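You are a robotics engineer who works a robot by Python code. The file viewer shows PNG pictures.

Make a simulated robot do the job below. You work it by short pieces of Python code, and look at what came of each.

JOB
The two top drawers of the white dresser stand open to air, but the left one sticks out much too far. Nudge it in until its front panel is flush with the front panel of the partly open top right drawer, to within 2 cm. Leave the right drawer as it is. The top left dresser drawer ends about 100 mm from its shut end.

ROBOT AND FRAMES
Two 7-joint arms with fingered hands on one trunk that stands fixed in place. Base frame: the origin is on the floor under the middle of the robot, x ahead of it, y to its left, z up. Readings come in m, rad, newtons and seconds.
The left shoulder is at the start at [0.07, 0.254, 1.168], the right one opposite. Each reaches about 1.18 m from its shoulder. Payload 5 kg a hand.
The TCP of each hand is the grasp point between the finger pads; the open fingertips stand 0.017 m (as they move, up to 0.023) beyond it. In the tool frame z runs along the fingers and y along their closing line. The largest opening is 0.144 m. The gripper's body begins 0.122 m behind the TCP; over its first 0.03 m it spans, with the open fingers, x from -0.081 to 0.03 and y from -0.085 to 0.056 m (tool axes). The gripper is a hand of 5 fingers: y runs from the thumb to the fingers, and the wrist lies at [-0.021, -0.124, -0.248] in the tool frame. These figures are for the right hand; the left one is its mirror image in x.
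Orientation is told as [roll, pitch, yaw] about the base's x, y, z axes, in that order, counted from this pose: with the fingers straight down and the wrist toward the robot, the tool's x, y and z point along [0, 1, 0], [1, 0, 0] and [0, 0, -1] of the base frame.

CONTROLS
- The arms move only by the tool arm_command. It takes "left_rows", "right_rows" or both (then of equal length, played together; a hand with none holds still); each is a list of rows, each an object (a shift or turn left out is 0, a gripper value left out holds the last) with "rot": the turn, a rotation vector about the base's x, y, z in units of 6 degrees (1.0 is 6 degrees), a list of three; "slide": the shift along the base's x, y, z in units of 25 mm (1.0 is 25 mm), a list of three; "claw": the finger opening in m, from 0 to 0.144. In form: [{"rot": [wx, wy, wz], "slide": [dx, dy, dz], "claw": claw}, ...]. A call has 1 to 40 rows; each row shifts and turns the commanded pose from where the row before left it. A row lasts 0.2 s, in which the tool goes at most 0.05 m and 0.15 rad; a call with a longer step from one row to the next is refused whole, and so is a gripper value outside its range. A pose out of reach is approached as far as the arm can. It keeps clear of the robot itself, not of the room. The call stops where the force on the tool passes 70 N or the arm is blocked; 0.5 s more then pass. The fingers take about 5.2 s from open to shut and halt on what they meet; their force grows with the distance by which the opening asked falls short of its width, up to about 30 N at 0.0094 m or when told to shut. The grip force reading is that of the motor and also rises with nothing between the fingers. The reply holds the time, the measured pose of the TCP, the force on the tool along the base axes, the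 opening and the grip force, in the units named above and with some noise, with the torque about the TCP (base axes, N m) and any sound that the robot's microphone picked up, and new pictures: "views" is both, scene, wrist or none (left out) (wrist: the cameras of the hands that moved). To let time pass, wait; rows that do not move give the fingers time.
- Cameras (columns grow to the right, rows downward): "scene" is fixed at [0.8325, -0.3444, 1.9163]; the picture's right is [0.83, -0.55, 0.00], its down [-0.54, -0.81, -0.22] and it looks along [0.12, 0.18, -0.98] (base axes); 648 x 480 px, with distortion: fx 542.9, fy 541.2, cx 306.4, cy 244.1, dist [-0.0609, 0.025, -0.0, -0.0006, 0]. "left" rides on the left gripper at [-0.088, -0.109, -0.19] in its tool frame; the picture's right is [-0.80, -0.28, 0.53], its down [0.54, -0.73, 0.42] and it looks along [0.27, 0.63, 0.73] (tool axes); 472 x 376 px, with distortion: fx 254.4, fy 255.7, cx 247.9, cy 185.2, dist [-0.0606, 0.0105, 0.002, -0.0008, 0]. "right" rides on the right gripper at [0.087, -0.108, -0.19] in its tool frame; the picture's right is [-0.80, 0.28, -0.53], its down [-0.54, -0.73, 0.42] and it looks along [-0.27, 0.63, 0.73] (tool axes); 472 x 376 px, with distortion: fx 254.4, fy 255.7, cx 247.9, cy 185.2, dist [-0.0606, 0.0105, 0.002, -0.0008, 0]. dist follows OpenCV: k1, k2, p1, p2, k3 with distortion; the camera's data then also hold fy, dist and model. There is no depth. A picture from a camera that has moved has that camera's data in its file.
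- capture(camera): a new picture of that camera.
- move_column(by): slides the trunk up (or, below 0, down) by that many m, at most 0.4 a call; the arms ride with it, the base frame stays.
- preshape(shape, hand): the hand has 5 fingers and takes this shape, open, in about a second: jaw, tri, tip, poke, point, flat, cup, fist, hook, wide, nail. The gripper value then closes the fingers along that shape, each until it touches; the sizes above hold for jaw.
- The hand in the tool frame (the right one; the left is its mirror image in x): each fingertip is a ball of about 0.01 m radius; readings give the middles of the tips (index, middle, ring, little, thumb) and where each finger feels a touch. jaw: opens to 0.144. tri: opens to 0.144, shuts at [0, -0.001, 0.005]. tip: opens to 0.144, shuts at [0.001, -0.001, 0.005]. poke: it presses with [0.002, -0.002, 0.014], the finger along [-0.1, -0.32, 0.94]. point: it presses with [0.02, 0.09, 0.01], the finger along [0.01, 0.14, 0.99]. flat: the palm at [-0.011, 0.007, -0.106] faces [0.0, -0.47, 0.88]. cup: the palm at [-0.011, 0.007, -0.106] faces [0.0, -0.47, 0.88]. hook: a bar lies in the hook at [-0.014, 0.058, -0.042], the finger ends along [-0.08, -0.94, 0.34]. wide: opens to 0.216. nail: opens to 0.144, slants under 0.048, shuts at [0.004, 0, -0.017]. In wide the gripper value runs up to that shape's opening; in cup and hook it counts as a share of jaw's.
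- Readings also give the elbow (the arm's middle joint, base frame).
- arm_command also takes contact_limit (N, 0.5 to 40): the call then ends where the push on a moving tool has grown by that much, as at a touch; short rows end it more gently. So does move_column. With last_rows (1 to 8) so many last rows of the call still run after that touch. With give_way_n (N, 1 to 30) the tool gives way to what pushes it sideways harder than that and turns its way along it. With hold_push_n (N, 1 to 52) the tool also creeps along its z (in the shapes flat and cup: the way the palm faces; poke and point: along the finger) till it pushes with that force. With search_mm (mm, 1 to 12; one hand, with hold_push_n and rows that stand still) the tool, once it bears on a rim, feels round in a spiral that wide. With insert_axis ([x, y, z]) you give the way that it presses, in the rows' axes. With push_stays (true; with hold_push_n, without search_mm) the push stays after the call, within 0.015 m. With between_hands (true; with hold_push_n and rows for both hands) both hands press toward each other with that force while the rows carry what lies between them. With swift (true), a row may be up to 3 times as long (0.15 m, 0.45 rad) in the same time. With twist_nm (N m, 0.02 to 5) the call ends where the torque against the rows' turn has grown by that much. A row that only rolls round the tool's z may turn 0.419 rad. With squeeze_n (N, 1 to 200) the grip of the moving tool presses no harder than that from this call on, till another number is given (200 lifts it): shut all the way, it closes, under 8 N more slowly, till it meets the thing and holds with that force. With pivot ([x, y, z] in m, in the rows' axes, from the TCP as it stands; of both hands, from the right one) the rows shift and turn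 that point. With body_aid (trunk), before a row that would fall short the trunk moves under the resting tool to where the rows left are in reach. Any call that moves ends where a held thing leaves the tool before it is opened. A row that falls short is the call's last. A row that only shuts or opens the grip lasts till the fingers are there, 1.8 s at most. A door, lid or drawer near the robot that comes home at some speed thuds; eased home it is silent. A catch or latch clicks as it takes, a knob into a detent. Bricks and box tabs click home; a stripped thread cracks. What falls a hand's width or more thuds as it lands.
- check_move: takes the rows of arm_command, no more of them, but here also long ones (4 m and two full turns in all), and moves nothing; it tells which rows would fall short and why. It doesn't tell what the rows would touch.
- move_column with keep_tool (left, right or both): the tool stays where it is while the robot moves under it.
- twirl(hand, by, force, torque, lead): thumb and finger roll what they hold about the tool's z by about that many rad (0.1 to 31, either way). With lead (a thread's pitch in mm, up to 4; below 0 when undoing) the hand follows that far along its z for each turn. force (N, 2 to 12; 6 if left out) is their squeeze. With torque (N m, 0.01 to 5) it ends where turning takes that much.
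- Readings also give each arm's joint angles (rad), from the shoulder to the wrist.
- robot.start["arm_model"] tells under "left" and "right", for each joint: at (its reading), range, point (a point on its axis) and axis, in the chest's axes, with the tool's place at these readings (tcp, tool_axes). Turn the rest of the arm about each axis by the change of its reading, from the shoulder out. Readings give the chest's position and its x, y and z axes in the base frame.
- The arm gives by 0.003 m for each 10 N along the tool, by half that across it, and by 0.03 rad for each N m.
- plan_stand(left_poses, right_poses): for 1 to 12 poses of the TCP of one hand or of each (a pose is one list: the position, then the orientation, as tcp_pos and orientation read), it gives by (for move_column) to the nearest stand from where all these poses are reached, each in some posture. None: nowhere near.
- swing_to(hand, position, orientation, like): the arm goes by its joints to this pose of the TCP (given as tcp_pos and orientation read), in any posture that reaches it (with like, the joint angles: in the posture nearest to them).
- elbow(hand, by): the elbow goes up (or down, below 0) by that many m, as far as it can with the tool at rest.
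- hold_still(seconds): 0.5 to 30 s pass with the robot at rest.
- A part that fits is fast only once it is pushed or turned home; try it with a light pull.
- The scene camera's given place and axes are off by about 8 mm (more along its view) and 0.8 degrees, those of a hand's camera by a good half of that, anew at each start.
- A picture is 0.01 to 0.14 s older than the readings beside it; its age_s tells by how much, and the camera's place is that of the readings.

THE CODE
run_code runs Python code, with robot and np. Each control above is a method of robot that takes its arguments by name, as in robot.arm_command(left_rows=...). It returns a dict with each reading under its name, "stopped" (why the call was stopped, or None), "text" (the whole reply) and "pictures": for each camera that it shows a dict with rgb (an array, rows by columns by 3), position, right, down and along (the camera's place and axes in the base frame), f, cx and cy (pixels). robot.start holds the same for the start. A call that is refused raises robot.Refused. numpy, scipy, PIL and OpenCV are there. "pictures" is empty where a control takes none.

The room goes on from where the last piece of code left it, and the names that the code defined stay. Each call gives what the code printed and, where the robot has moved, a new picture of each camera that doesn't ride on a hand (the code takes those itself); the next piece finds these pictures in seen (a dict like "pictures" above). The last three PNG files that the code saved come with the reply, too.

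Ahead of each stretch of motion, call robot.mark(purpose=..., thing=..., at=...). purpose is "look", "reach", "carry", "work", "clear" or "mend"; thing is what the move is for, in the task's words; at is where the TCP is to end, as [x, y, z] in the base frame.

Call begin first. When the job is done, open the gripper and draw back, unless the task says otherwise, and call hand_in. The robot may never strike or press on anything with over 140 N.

Request:
begin()

```text
The code runs in /workdir/runs/start0.
clock: 0.0
left_tcp_pos: [0.6716, 0.1965, 1.0077]
left_orientation: [0.001, 0.001, 0.001]
left_wrist_force: [-0.4, 0.7, -0.4]
left_torque: [0.02, 0.03, 0.01]
left_width: 0.1436
left_gripper_force: 0.1
left_shape: jaw
left_fingertips: [[-0.0089, 0.0807, 0.0045], [0.0162, 0.0815, 0.0058], [0.0389, 0.0827, -0.0005], [0.0616, 0.0806, -0.0258], [0.0, -0.0832, 0.0035]]
left_joint angles: [1.145, 0.792, -0.831, 2.178, 0.922, -1.808, 1.028]
left_elbow: [0.3938, 0.5679, 1.0459]
right_tcp_pos: [0.6657, -0.3513, 0.9867]
right_orientation: [0.001, 0.001, -0.001]
right_wrist_force: [-0.6, -1.0, -0.5]
right_torque: [0.0, 0.01, -0.01]
right_width: 0.1439
right_gripper_force: 0.1
right_shape: jaw
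right_fingertips: [[0.0087, 0.0813, 0.0055], [-0.0169, 0.0815, 0.0056], [-0.0391, 0.0832, 0.0], [-0.0613, 0.0793, -0.0258], [-0.0005, -0.0831, 0.0025]]
right_joint angles: [0.892, 1.075, -0.572, 2.166, -2.128, 1.614, -2.356]
right_elbow: [0.2755, -0.6528, 1.0399]
trunk travel left (down, up): [-0.266, 0.674]
chest position: [0.0077, -0.0013, 1.1683]
chest axes: [[1.0, -0.0002, -0.0051], [0.0002, 1.0, 0.0006], [0.0051, -0.0006, 1.0]]
at 0 s; pictures: scene
```

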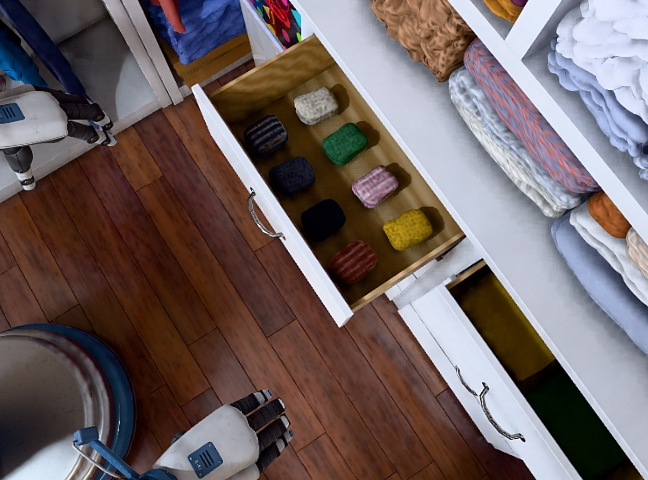

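```python
from PIL import Image
import cv2
print(robot.start.keys())
P={}
for c in ['scene','left','right']:
    r=robot.capture(camera=c)
    p=r['pictures'][c]; P[c]=p
    print(c,{k:v for k,v in p.items() if k!='rgb'})
    im=Image.fromarray(p['rgb']); im=im.resize((im.width*2,im.height*2),Image.LANCZOS); im.save(f'{c}0.png')
print(robot.start['arm_model'])
```

```text
dict_keys(['stopped', 'text', 'clock', 'left_tcp_pos', 'left_orientation', 'left_wrist_force', 'left_torque', 'left_width', 'left_gripper_force', 'left_shape', 'left_fingertips', 'left_joint angles', 'left_elbow', 'right_tcp_pos', 'right_orientation', 'right_wrist_force', 'right_torque', 'right_width', 'right_gripper_force', 'right_shape', 'right_fingertips', 'right_joint angles', 'right_elbow', 'trunk travel left (down, up)', 'chest position', 'chest axes', 'pictures', 'arm_model'])
scene {'position': array([ 0.8325, -0.3444,  1.9163]), 'right': array([ 0.8326, -0.5539,  0.    ]), 'down': array([-0.5404, -0.8122, -0.2199]), 'along': array([ 0.1218,  0.1831, -0.9755]), 'f': 542.9, 'cx': 306.4, 'cy': 244.1, 'fy': 541.2, 'dist': array([-0.0609,  0.025 , -0.    , -0.0006,  0.    ]), 'model': 'radial', 'age_s': 0.104}
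left {'position': array([0.5625, 0.1101, 1.1981]), 'right': array([-0.2853, -0.7954, -0.5347]), 'down': array([-0.7261,  0.5435, -0.4211]), 'along': array([ 0.6256,  0.2681, -0.7327]), 'f': 254.4, 'cx': 247.9, 'cy': 185.2, 'fy': 255.7, 'dist': array([-0.0606,  0.0105,  0.002 , -0.0008,  0.    ]), 'model': 'radial', 'age_s': 0.036}
right {'position': array([ 0.558 , -0.2649,  1.1771]), 'right': array([ 0.2835, -0.7973,  0.5328]), 'down': array([-0.7263, -0.5413, -0.4236]), 'along': array([ 0.6261, -0.2668, -0.7326]), 'f': 254.4, 'cx': 247.9, 'cy': 185.2, 'fy': 255.7, 'dist': array([-0.0606,  0.0105,  0.002 , -0.0008,  0.    ]), 'model': 'radial', 'age_s': 0.022}
{'left': {'at': [1.14546, 0.79308, -0.83113, 2.17782, 0.92084, -1.80816, 1.02765], 'range': [[-1.15192, 2.96706], [-0.40143, 2.56563], [-2.56563, 2.56563], [0.03491, 2.51327], [-2.86234, 2.86234], [-2.00713, 2.00713], [-3.00197, 3.00197]], 'point': [[0.064, 0.1724, 0.0007], [0.064, 0.2545, 0.0006], [0.154, 0.3545, -0.0396], [0.3904, 0.5696, -0.1195], [0.4593, 0.4648, -0.0516], [0.5343, 0.2204, 0.0932], [0.5678, 0.2204, 0.0496]], 'axis': [[0.0, -1.0, 0.0006], [0.408, 0.0006, 0.913], [-0.6407, -0.7123, 0.2867], [0.1371, -0.4735, -0.87], [-0.2551, 0.8318, -0.4929], [-0.679, -0.5171, -0.5212], [-0.6092, 0.0005, 0.793]], 'slides': [False, False, False, False, False, False, False], 'tcp': [0.6609, 0.199, -0.1538], 'tool_axes': [[0.0001, 1.0, -0.0006], [1.0, -0.0001, 0.0092], [0.0092, -0.0006, -1.0]]}, 'right': {'at': [0.89256, 1.07512, -0.57194, 2.1656, -2.12791, 1.61443, -2.35637], 'range': [[-1.15192, 2.96706], [-0.40143, 2.56563], [-2.56563, 2.56563], [0.03491, 2.51327], [-2.86234, 2.86234], [-2.00713, 2.00713], [-3.00197, 3.00197]], 'point': [[0.064, -0.1709, 0.0009], [0.064, -0.253, 0.0009], [0.1162, -0.3765, -0.0406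], [0.2696, -0.6557, -0.1249], [0.3719, -0.5785, -0.0622], [0.5288, -0.371, 0.0742], [0.5623, -0.3711, 0.0306]], 'axis': [[0.0, -1.0, 0.0006], [-0.6234, -0.0005, -0.7819], [0.3719, -0.8798, -0.296], [-0.2408, -0.3994, 0.8846], [0.5341, 0.7065, 0.4644], [-0.5605, 0.7071, -0.4311], [0.6091, -0.0008, -0.7931]], 'slides': [False, False, False, False, False, False, False], 'tcp': [0.6554, -0.3499, -0.1729], 'tool_axes': [[0.0003, 1.0, -0.0008], [1.0, -0.0003, 0.0091], [0.0091, -0.0008, -1.0]]}}
at 0 s; pictures: scene0.png, left0.png, right0.png
```

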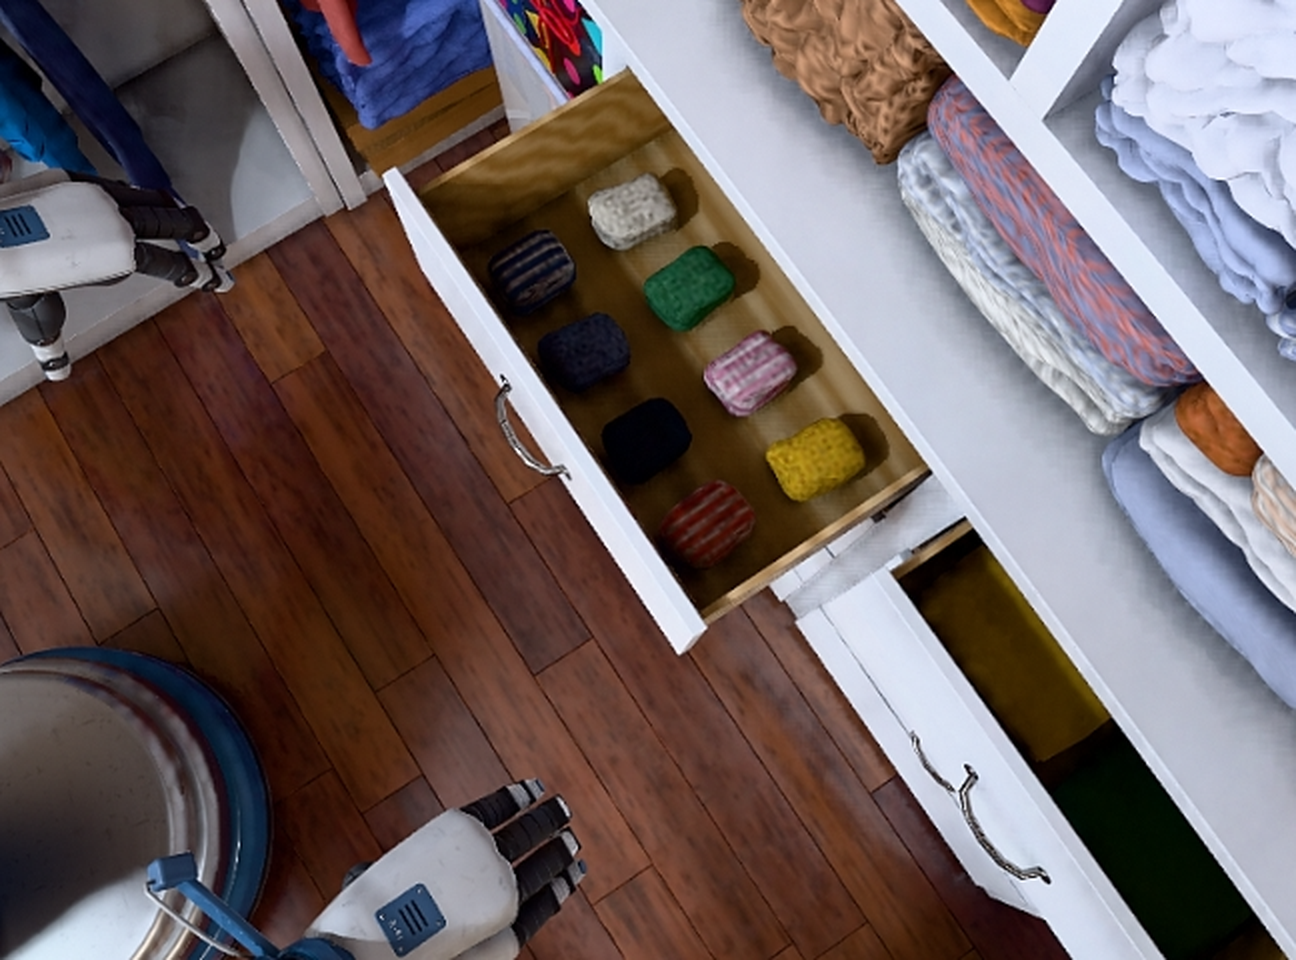

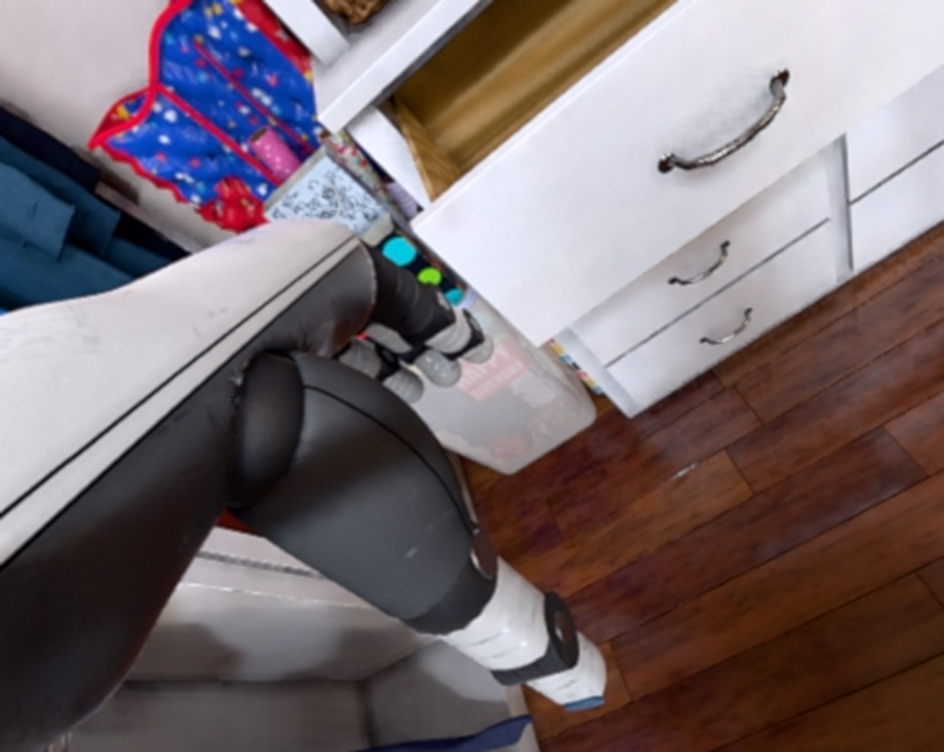

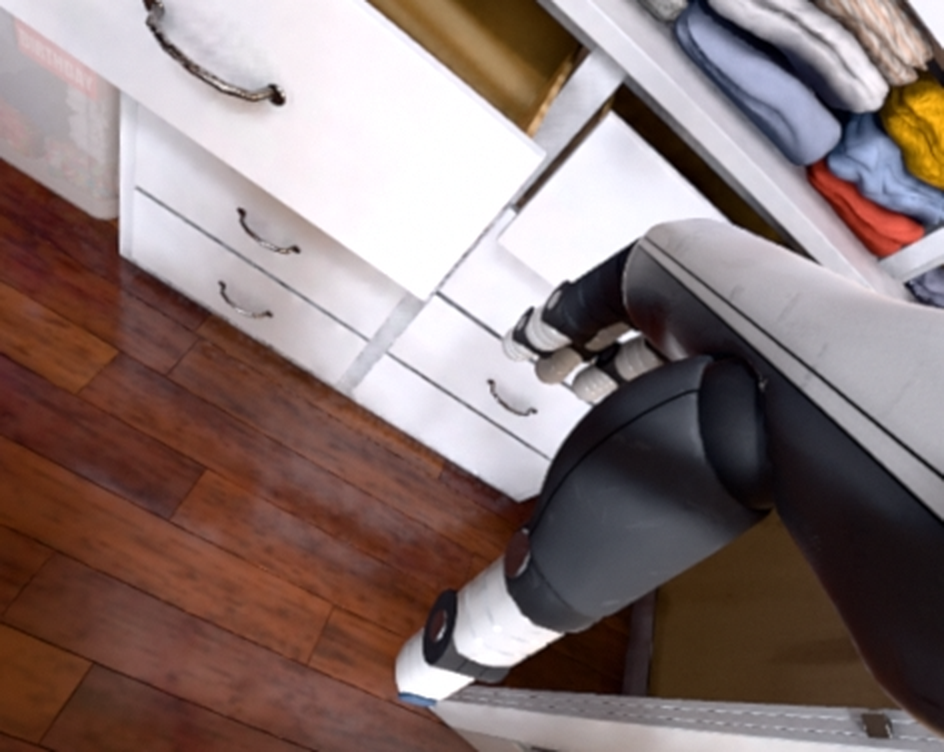

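```python
from PIL import ImageDraw
def crop(p,x0,y0,x1,y1,s=8,step=10):
    im=Image.fromarray(p['rgb']).crop((x0,y0,x1,y1)).resize(((x1-x0)*s,(y1-y0)*s),Image.BICUBIC)
    d=ImageDraw.Draw(im)
    for x in range((x0//step+1)*step,x1,step):
        X=(x-x0+.5)*s; d.line([X,0,X,8],fill='red'); d.text((X+2,8),str(x),fill='red')
        for y in range((y0//step+1)*step,y1,step):
            Y=(y-y0+.5)*s; d.ellipse([X-1,Y-1,X+1,Y+1],fill='red')
    for y in range((y0//step+1)*step,y1,step):
        Y=(y-y0+.5)*s; d.line([0,Y,8,Y],fill='red'); d.text((10,Y-5),str(y),fill='red')
    return im
def tile(ims,name,cols=2):
    w=max(i.width for i in ims);h=max(i.height for i in ims)
    rows=(len(ims)+cols-1)//cols
    T=Image.new('RGB',(w*cols,h*rows))
    for k,i in enumerate(ims): T.paste(i,((k%cols)*w,(k//cols)*h))
    T.save(name)
tile([crop(P['scene'],175,65,255,135),crop(P['scene'],310,275,390,345),crop(P['scene'],420,225,500,305),crop(P['scene'],230,180,310,250)],'a.png')
tile([crop(P['left'],180,70,260,140),crop(P['left'],240,130,320,200),crop(P['left'],320,20,410,100),crop(P['left'],140,20,220,90)],'b.png')
tile([crop(P['right'],240,20,330,110),crop(P['right'],190,90,280,170),crop(P['right'],60,0,160,70)],'c.png')
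```

```text
at 0 s; pictures: a.png, b.png, c.png
```

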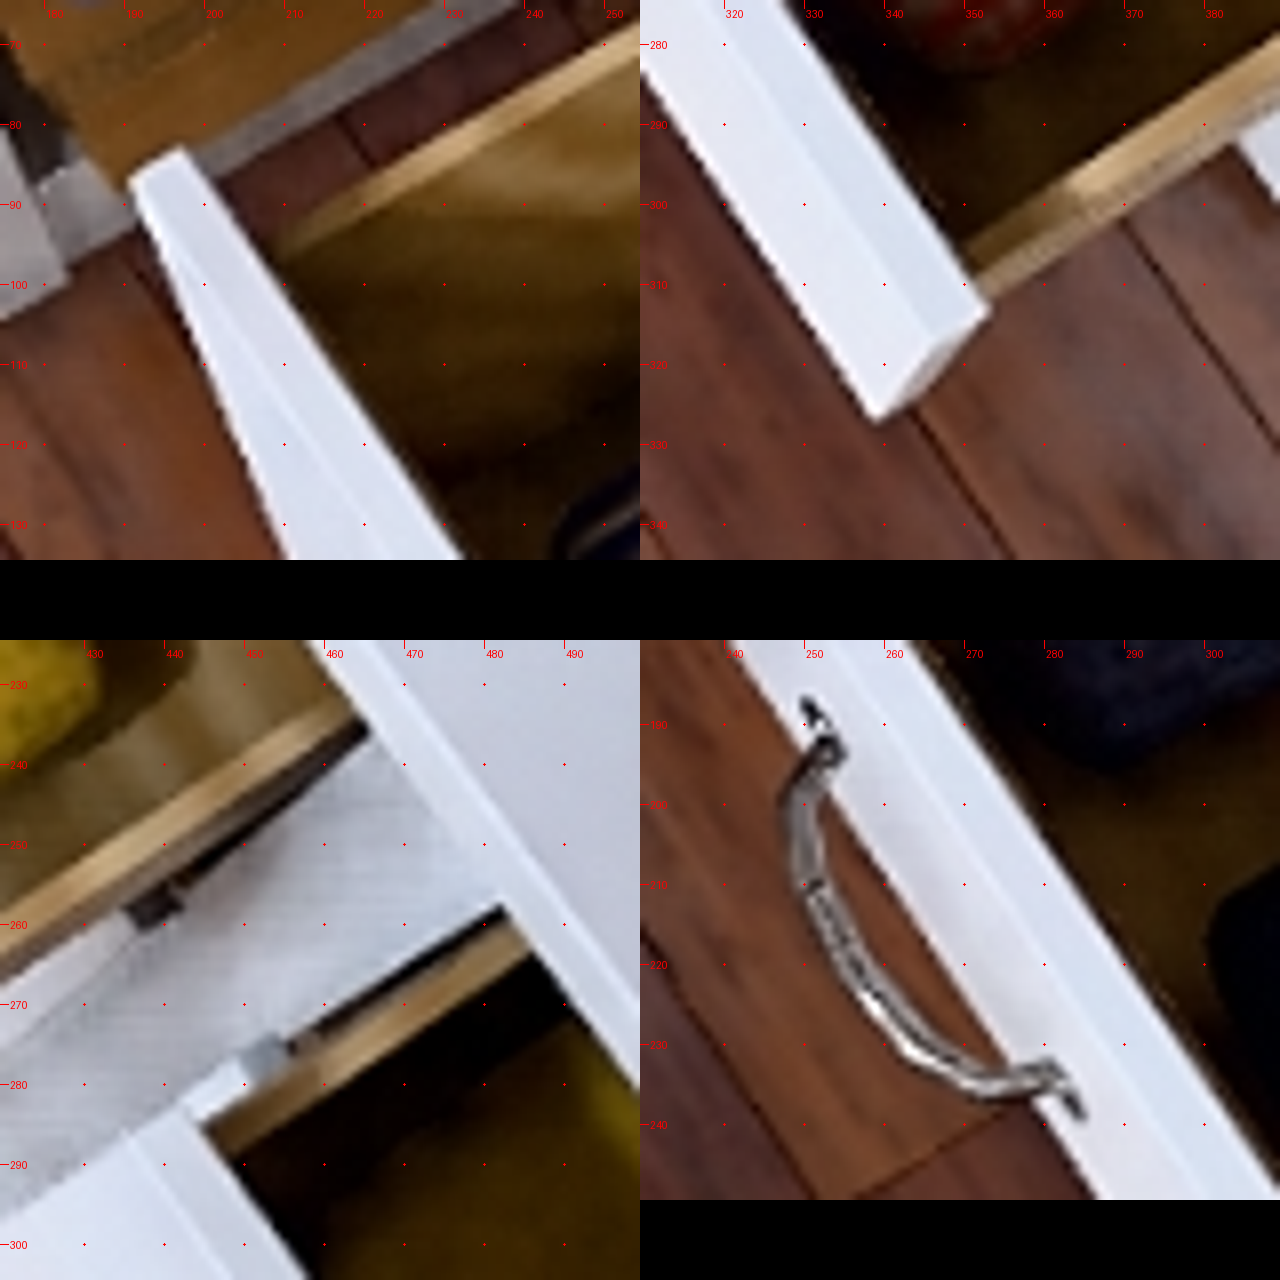

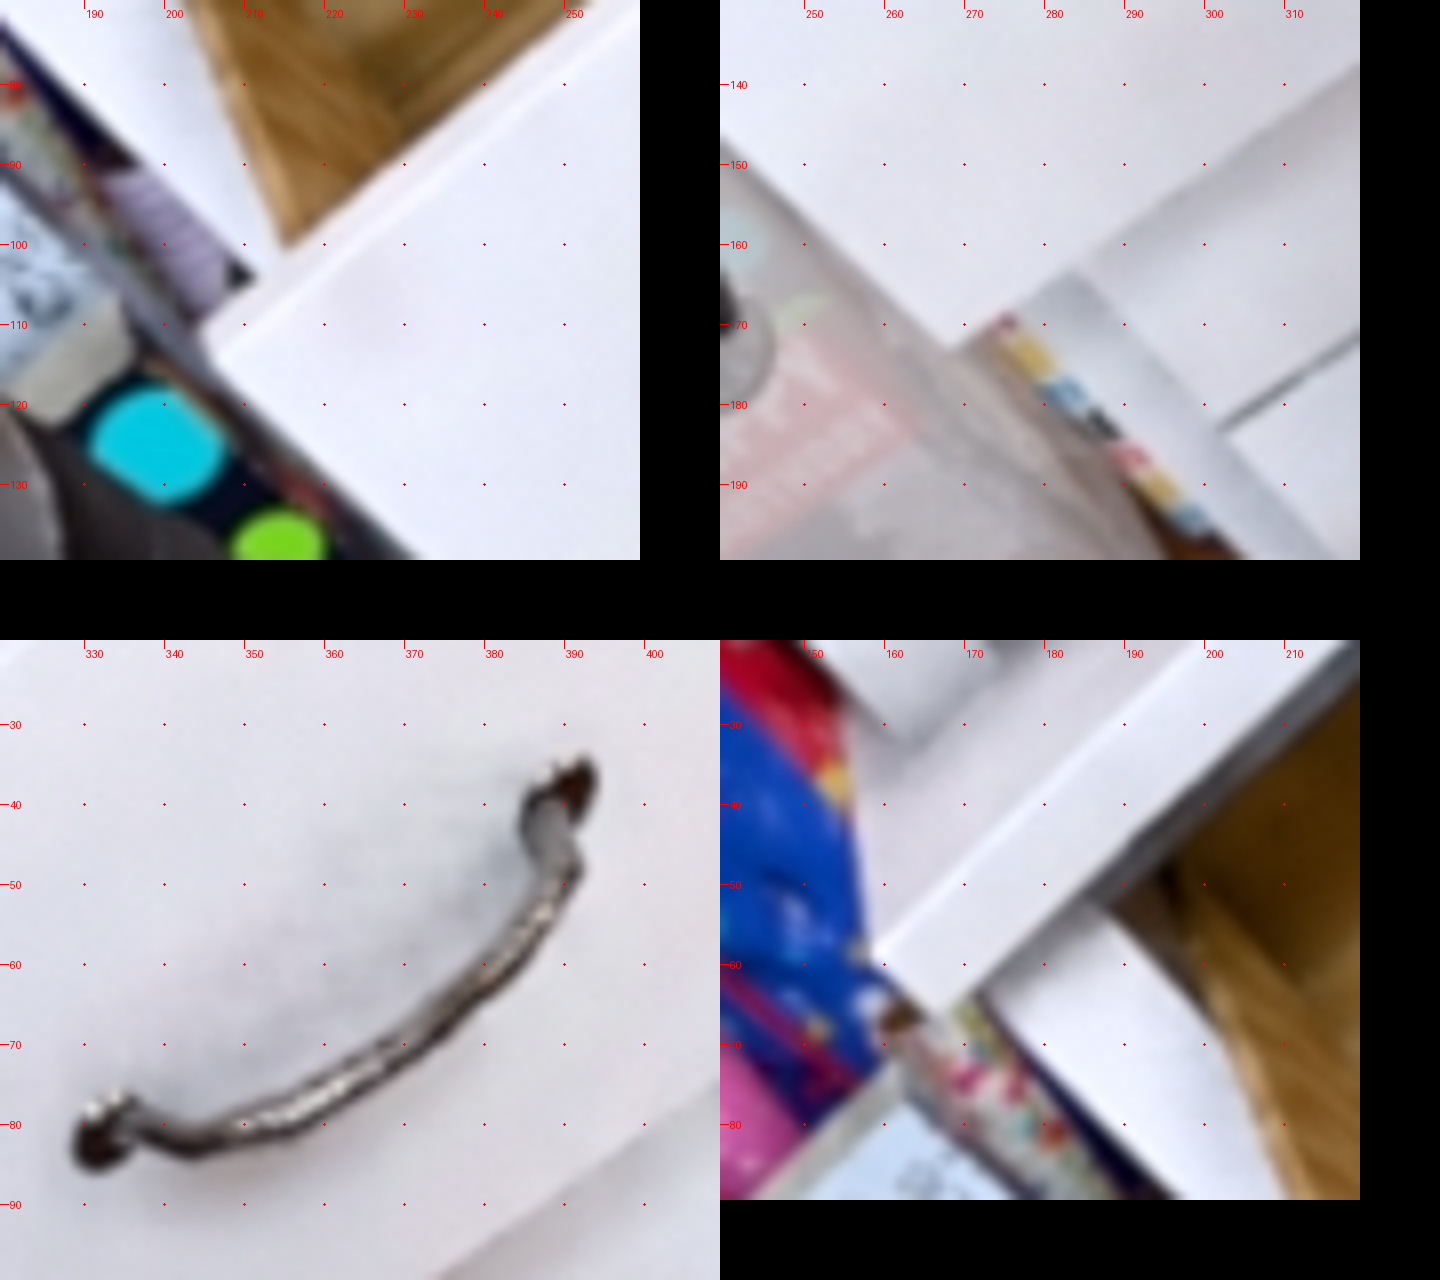

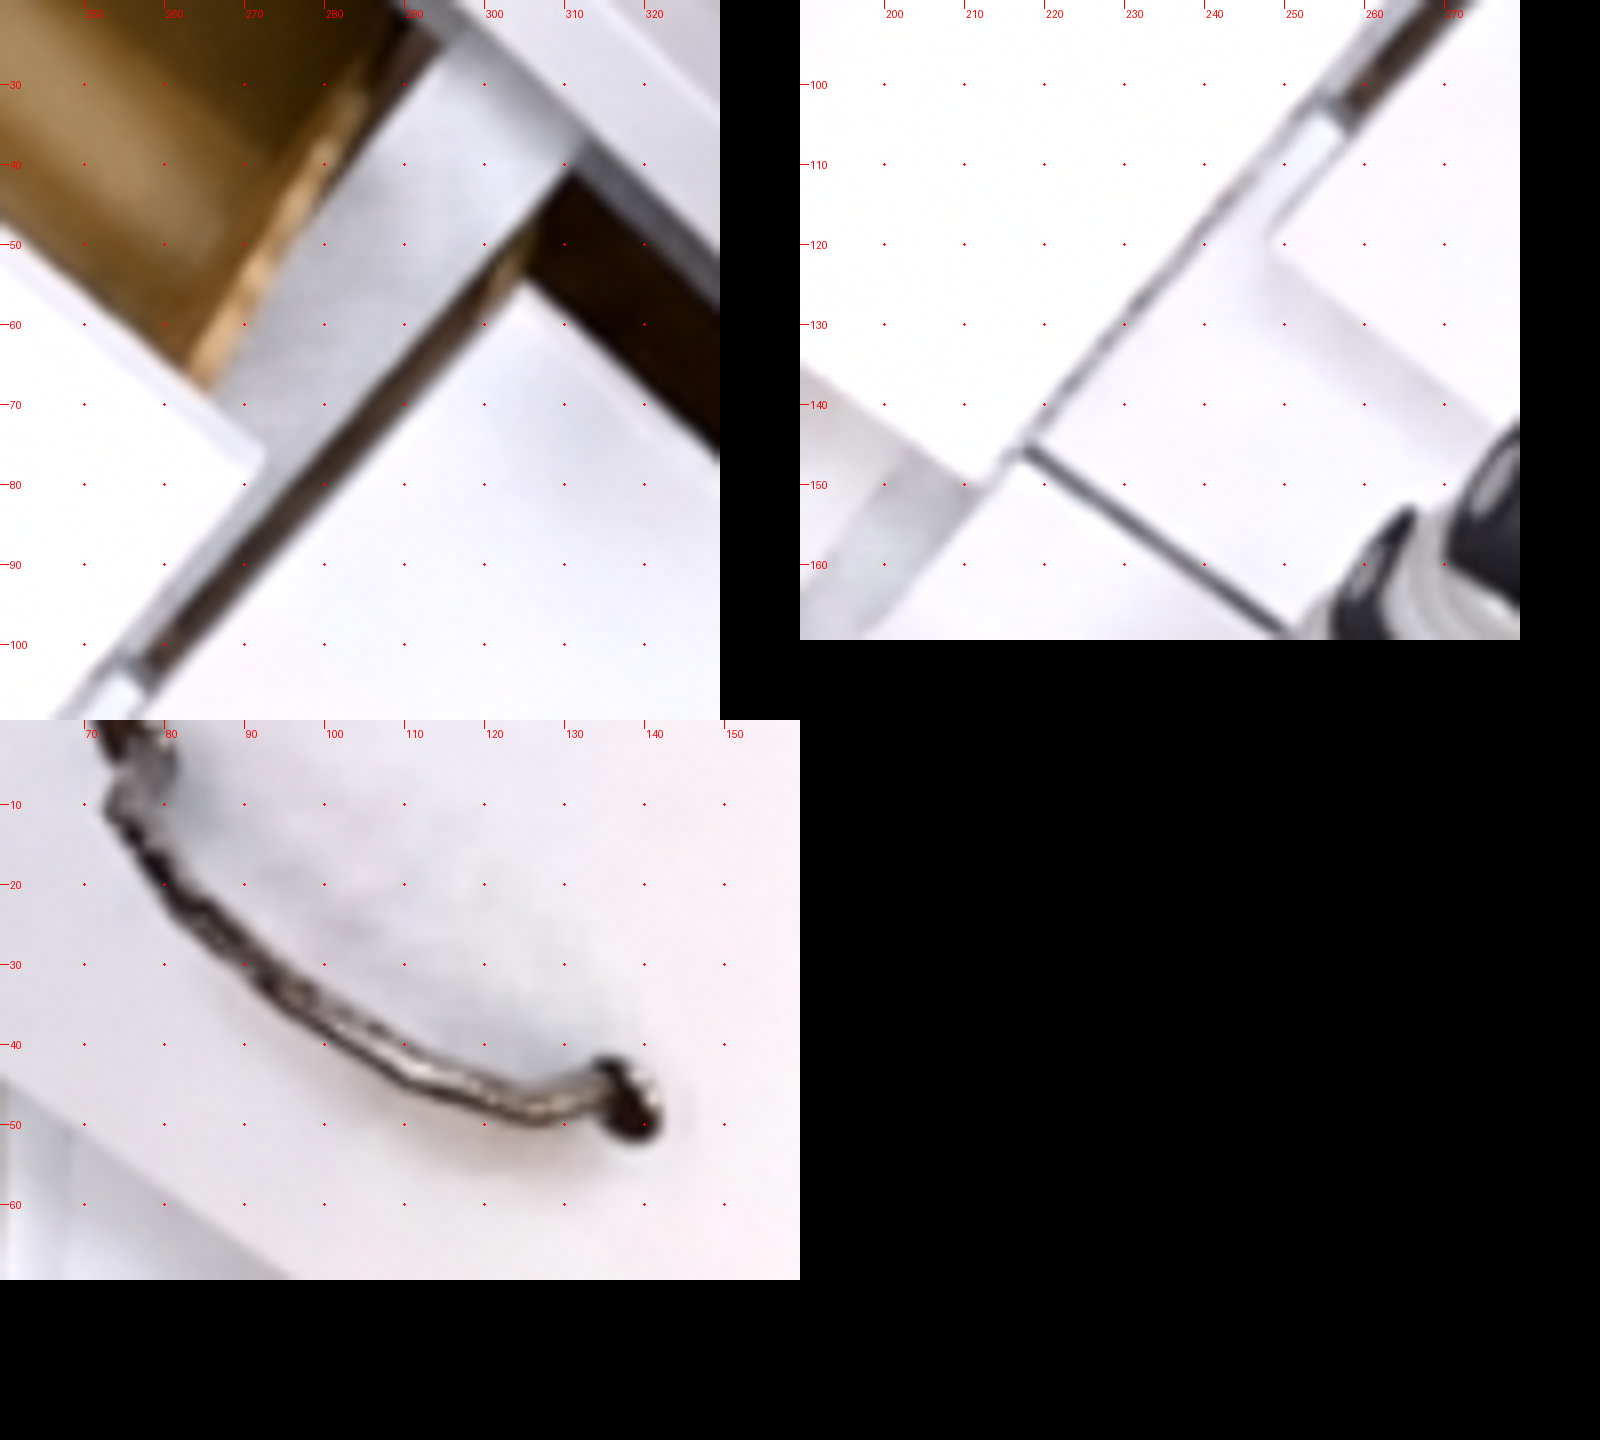

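```python
def ray(p,u,v):
    K=np.array([[p['f'],0,p['cx']],[0,p['fy'],p['cy']],[0,0,1]])
    n=cv2.undistortPoints(np.array([[[u,v]]],float),K,np.array(p['dist'],float))[0,0]
    d=n[0]*np.array(p['right'])+n[1]*np.array(p['down'])+np.array(p['along'])
    return np.array(p['position']),d/np.linalg.norm(d)
def proj(p,X):
    K=np.array([[p['f'],0,p['cx']],[0,p['fy'],p['cy']],[0,0,1]])
    d=np.array(X)-p['position']; c=np.array([d@p['right'],d@p['down'],d@p['along']])
    return cv2.projectPoints(c[None],np.zeros(3),np.zeros(3),K,np.array(p['dist'],float))[0][0,0]
def tri(*obs):
    A=np.zeros((3,3));b=np.zeros(3);R=[ray(*o) for o in obs]
    for o,d in R:
        M=np.eye(3)-np.outer(d,d);A+=M;b+=M@o
    X=np.linalg.solve(A,b)
    return X.round(4),[round(float(np.linalg.norm(np.cross(X-o,d))),4) for o,d in R]
def onz(p,u,v,z):
    o,d=ray(p,u,v);return (o+d*(z-o[2])/d[2]).round(4)
S,L,R=P['scene'],P['left'],P['right']
print('L TL front',tri((S,190.7,87),(L,206,115)))
print('L TL back',tri((S,197,82.8),(L,204.5,110.5)))
print('L TR front',tri((S,347,317),(R,271.5,79)))
print('L TR back',tri((S,353.3,313.3),(R,273,76)))
print('L BR',tri((S,339,327.3),(R,212,150.7)))
print('handle l',tri((S,252,191),(L,333,80),(R,76,2)))
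print('handle r',tri((S,282,235.5),(L,390,38),(R,137.5,46.5)))
print('R TL front',tri((S,435.5,287),(R,303,58)))
print('R TL back',tri((S,442.5,283),(R,305,54.5)))
tile([crop(S,370,250,470,340),crop(S,440,350,540,450),crop(S,520,400,620,480),crop(S,190,110,290,200)],'a.png')
```

```text
L TL front (array([0.9375, 0.2164, 0.9711]), [0.001, 0.001])
L TL back (array([0.9522, 0.2169, 0.9711]), [0.0006, 0.0006])
L TR front (array([ 0.9367, -0.3122,  0.9777]), [0.0023, 0.0023])
L TR back (array([ 0.9496, -0.3127,  0.9765]), [0.0025, 0.0025])
L BR (array([ 0.9343, -0.3128,  0.7636]), [0.0035, 0.0035])
handle l (array([0.9319, 0.0069, 0.8723]), [0.0028, 0.0013, 0.0026])
handle r (array([ 0.9318, -0.105 ,  0.8734]), [0.0024, 0.0009, 0.0024])
R TL front (array([ 1.0967, -0.3541,  0.9734]), [0.0035, 0.0035])
R TL back (array([ 1.1105, -0.3549,  0.9761]), [0.0038, 0.0038])
at 0 s; pictures: a.png
```

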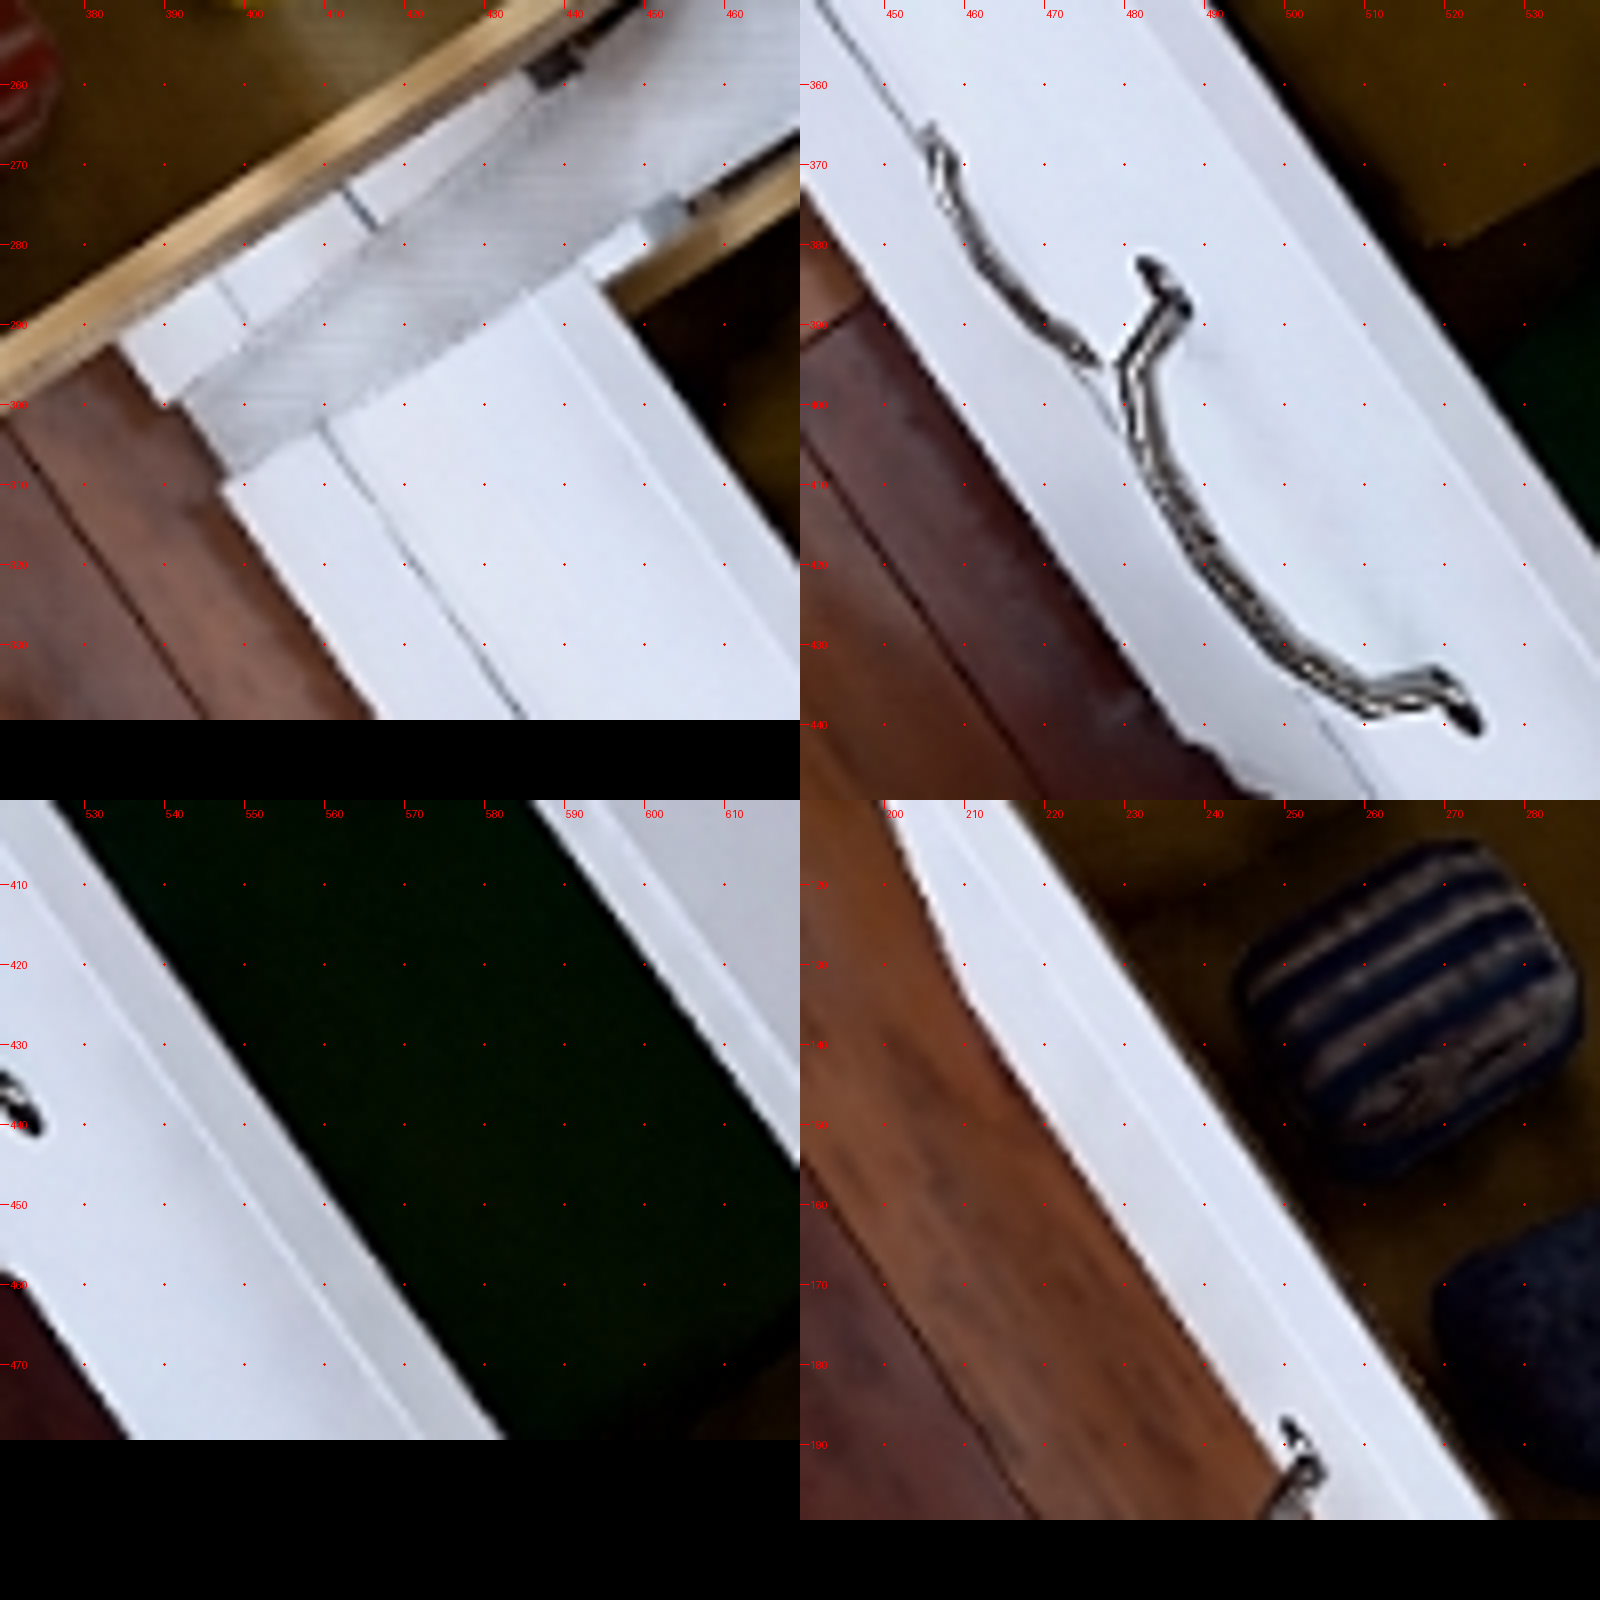

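```python
from scipy.ndimage import map_coordinates
def backedge(p,ys,x0,x1,z=0.975):
    g=p['rgb'][...,2].astype(float); out=[]
    for y in ys:
        xs=np.arange(x0,x1,0.0003)
        uv=np.array([proj(p,[x,y,z]) for x in xs])
        v=map_coordinates(g,[uv[:,1],uv[:,0]],order=1)
        d=v[:-12]-v[12:]; k=int(np.argmax(d))+6
        hi=v[max(k-18,0)];lo=v[min(k+18,len(v)-1)];m=(hi+lo)/2
        a=max(k-18,0);seg=v[a:k+18]; j=a+int(np.argmax(seg<m))
        out.append((round(y,3),round(xs[j],4)))
    return np.array(out)
eL0=backedge(S,np.linspace(0.18,-0.28,9),0.93,0.98); eR0=backedge(S,np.linspace(-0.39,-0.72,8),1.09,1.14)
print(eL0.T);print(eR0.T)
print(np.polyfit(eL0[:,0],eL0[:,1],1),np.polyfit(eR0[:,0],eR0[:,1],1))
def rows(d,rot=(0,0,0),n=10,smooth=True):
    t=np.linspace(0,1,n+1); s=(3*t**2-2*t**3) if smooth else t
    return [{'slide':(np.array(d)*w/0.025).tolist(),'rot':(np.array(rot)*w/6).tolist()} for w in np.diff(s)]
p0=np.array(robot.start['left_tcp_pos']); pre=np.array([0.875,0.08,0.86])
print(robot.check_move(left_rows=rows(pre-p0,(0,-28,0),12)+rows([0.21,0,0],n=10,smooth=False))['text'])
```

```text
[[ 0.18    0.122   0.065   0.007  -0.05   -0.108  -0.165  -0.223  -0.28  ]
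 [ 0.9525  0.9522  0.9516  0.9516  0.951   0.9507  0.9507  0.9501  0.9498]]
[[-0.39   -0.437  -0.484  -0.531  -0.579  -0.626  -0.673  -0.72  ]
 [ 1.1107  1.1104  1.1104  1.1098  1.1098  1.1092  1.1092  1.1089]]
[0.00573895 0.95142156] [0.00560022 1.11290812]
every row is in reach
left fingertips at the last pose, as now bent (base frame): [[1.158, 0.073, 0.894], [1.159, 0.098, 0.894], [1.157, 0.121, 0.899], [1.142, 0.143, 0.921], [1.012, 0.082, 0.819]]
at 0 s; pictures: scene
```

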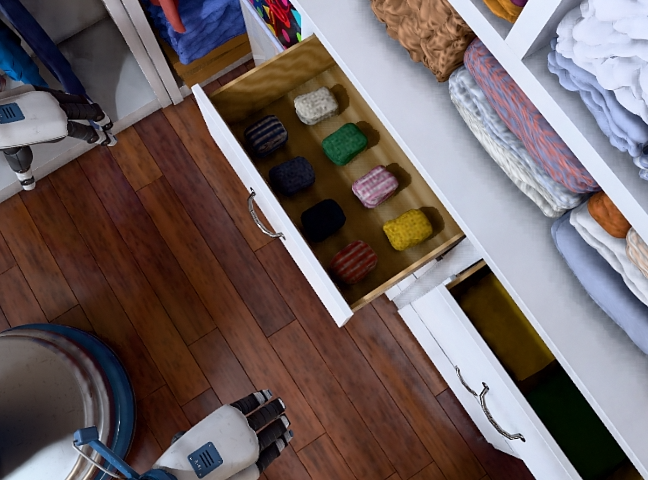

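```python
robot.mark(purpose='reach',thing='top left dresser drawer',at=pre.tolist())
r=robot.preshape(shape='fist',hand='left')
p0=np.array(r['left_tcp_pos'])
r=robot.arm_command(left_rows=rows(pre-p0,(0,-28,0),12),views='both')
print(r['text'])
for c in ['left','right']:
    p=robot.capture(camera=c)['pictures'][c]
    Image.fromarray(p['rgb']).resize((944,752),Image.LANCZOS).save(f'{c}1.png')
```

```text
clock: 5.3
left_tcp_pos: [0.8732, 0.0807, 0.8611]
left_orientation: [0.001, -0.483, 0.0]
left_wrist_force: [-0.5, -0.1, -0.3]
left_torque: [0.02, 0.0, 0.01]
left_width: 0.0
left_gripper_force: 0.1
left_shape: fist
left_fingertips: [[-0.0082, -0.0084, -0.0819], [0.0143, -0.0098, -0.0812], [0.0351, -0.0147, -0.0886], [0.0533, -0.0142, -0.0951], [-0.0271, 0.0249, -0.0278]]
left_joint angles: [0.965, 0.541, -1.103, 1.82, 0.084, -1.258, 1.147]
left_elbow: [0.42, 0.4688, 0.9425]
right_tcp_pos: [0.6656, -0.3514, 0.9867]
right_orientation: [0.003, 0.001, -0.001]
right_wrist_force: [0.6, -0.6, 0.1]
right_torque: [0.01, 0.01, -0.02]
right_width: 0.1439
right_gripper_force: 0.0
right_shape: jaw
right_fingertips: [[0.0087, 0.0813, 0.0055], [-0.0169, 0.0815, 0.0056], [-0.0391, 0.0832, 0.0], [-0.0613, 0.0793, -0.0258], [-0.0005, -0.0831, 0.0025]]
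right_joint angles: [0.894, 1.075, -0.572, 2.166, -2.126, 1.616, -2.356]
right_elbow: [0.2755, -0.6528, 1.0399]
left joints allow a turn about the tool's z of: [4.014, -1.745]
trunk travel left (down, up): [-0.266, 0.674]
chest position: [0.0056, -0.0024, 1.1673]
chest axes: [[1.0, 0.0, -0.0054], [0.0, 1.0, 0.0013], [0.0054, -0.0013, 1.0]]
at 5 s; pictures: scene, left1.png, right1.png
```

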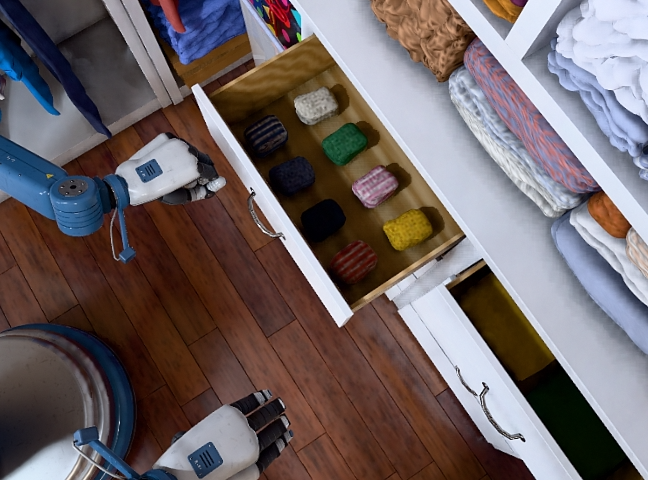

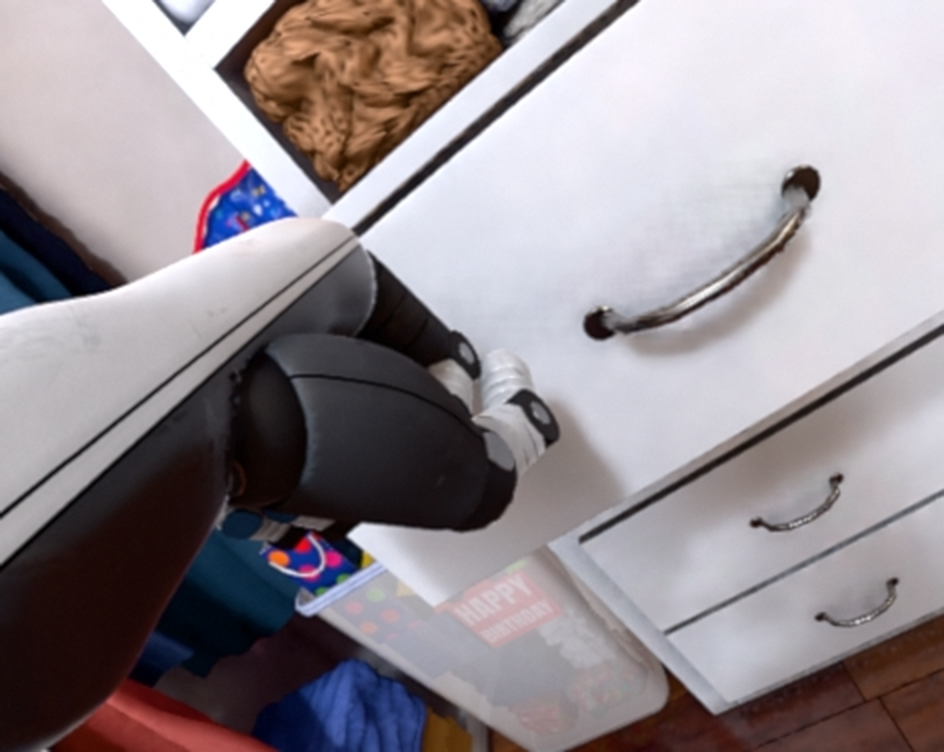

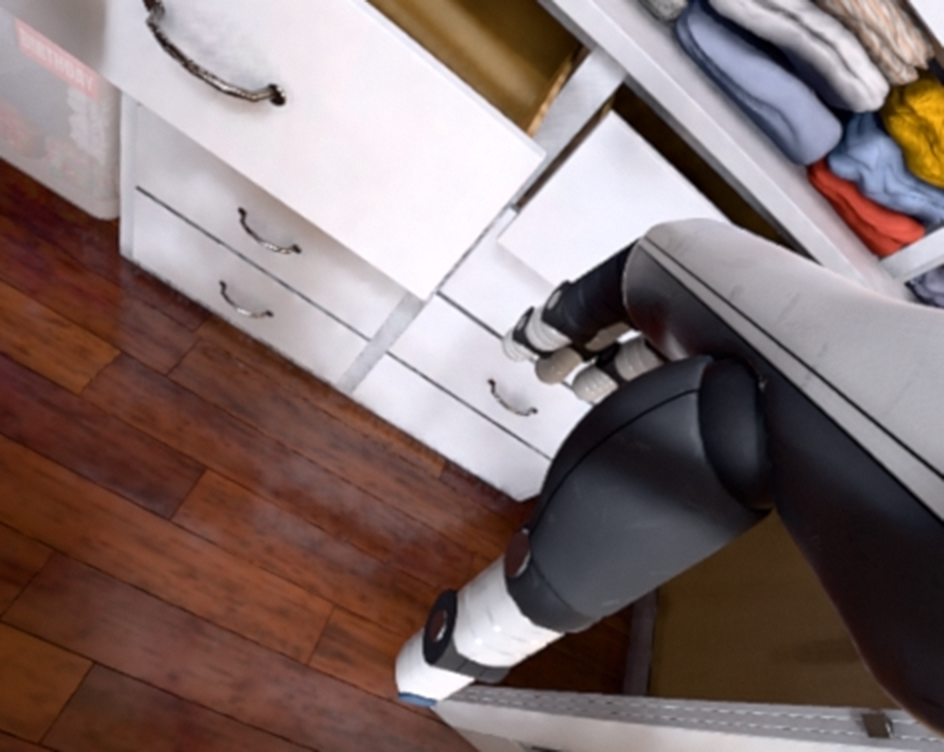

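```python
robot.mark(purpose='work',thing='top left dresser drawer',at=[1.06,0.08,0.86])
r=robot.arm_command(left_rows=rows([0.185,0,0],n=37,smooth=False),contact_limit=35,views='both')
print(r['stopped']);print(r['text'])
S2=r['pictures']['scene']
eL=backedge(S2,np.linspace(0.18,-0.28,9),1.05,1.14); eR=backedge(S2,np.linspace(-0.39,-0.72,8),1.09,1.14)
print(eL.T);print(eR.T)
for c in ['left','right']:
    p=robot.capture(camera=c)['pictures'][c]
    Image.fromarray(p['rgb']).resize((944,752),Image.LANCZOS).save(f'{c}2.png')
```

```text
None
clock: 13.2
left_tcp_pos: [1.0589, 0.0811, 0.8594]
left_orientation: [0.002, -0.483, -0.002]
left_wrist_force: [-0.2, 0.4, -0.7]
left_torque: [0.02, 0.0, -0.03]
left_width: 0.0
left_gripper_force: 0.0
left_shape: fist
left_fingertips: [[-0.0086, -0.0071, -0.082], [0.0143, -0.0098, -0.0812], [0.0351, -0.0147, -0.0886], [0.0533, -0.0142, -0.0951], [-0.0276, 0.0257, -0.028]]
left_touch: [-, -, -, -, [-0.0233, 0.0353, -0.0171]]
left_joint angles: [1.131, 0.321, -1.093, 1.194, 0.182, -0.911, 1.0]
left_elbow: [0.4881, 0.3709, 0.9906]
right_tcp_pos: [0.6656, -0.3514, 0.9867]
right_orientation: [0.003, 0.001, -0.001]
right_wrist_force: [-0.1, -0.2, -0.6]
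right_torque: [-0.02, 0.01, -0.01]
right_width: 0.1439
right_gripper_force: 0.1
right_shape: jaw
right_fingertips: [[0.0087, 0.0813, 0.0055], [-0.0169, 0.0815, 0.0056], [-0.0391, 0.0832, 0.0], [-0.0613, 0.0793, -0.0258], [-0.0005, -0.0831, 0.0025]]
right_joint angles: [0.895, 1.075, -0.572, 2.168, -2.126, 1.618, -2.354]
right_elbow: [0.2755, -0.6528, 1.0399]
left joints allow a turn about the tool's z of: [0.698, -1.396]
trunk travel left (down, up): [-0.266, 0.674]
chest position: [0.007, -0.0015, 1.1681]
chest axes: [[1.0, 0.0, -0.0061], [0.0, 1.0, 0.0015], [0.0061, -0.0015, 1.0]]
[[ 0.18    0.122   0.065   0.007  -0.05   -0.108  -0.165  -0.223  -0.28  ]
 [ 1.1031  1.1034  1.1031  1.1028  1.1025  1.1022  1.1019  1.1016  1.1013]]
[[-0.39   -0.437  -0.484  -0.531  -0.579  -0.626  -0.673  -0.72  ]
 [ 1.1107  1.1104  1.1104  1.1098  1.1098  1.1092  1.1092  1.1089]]
at 13 s; pictures: scene, left2.png, right2.png
```

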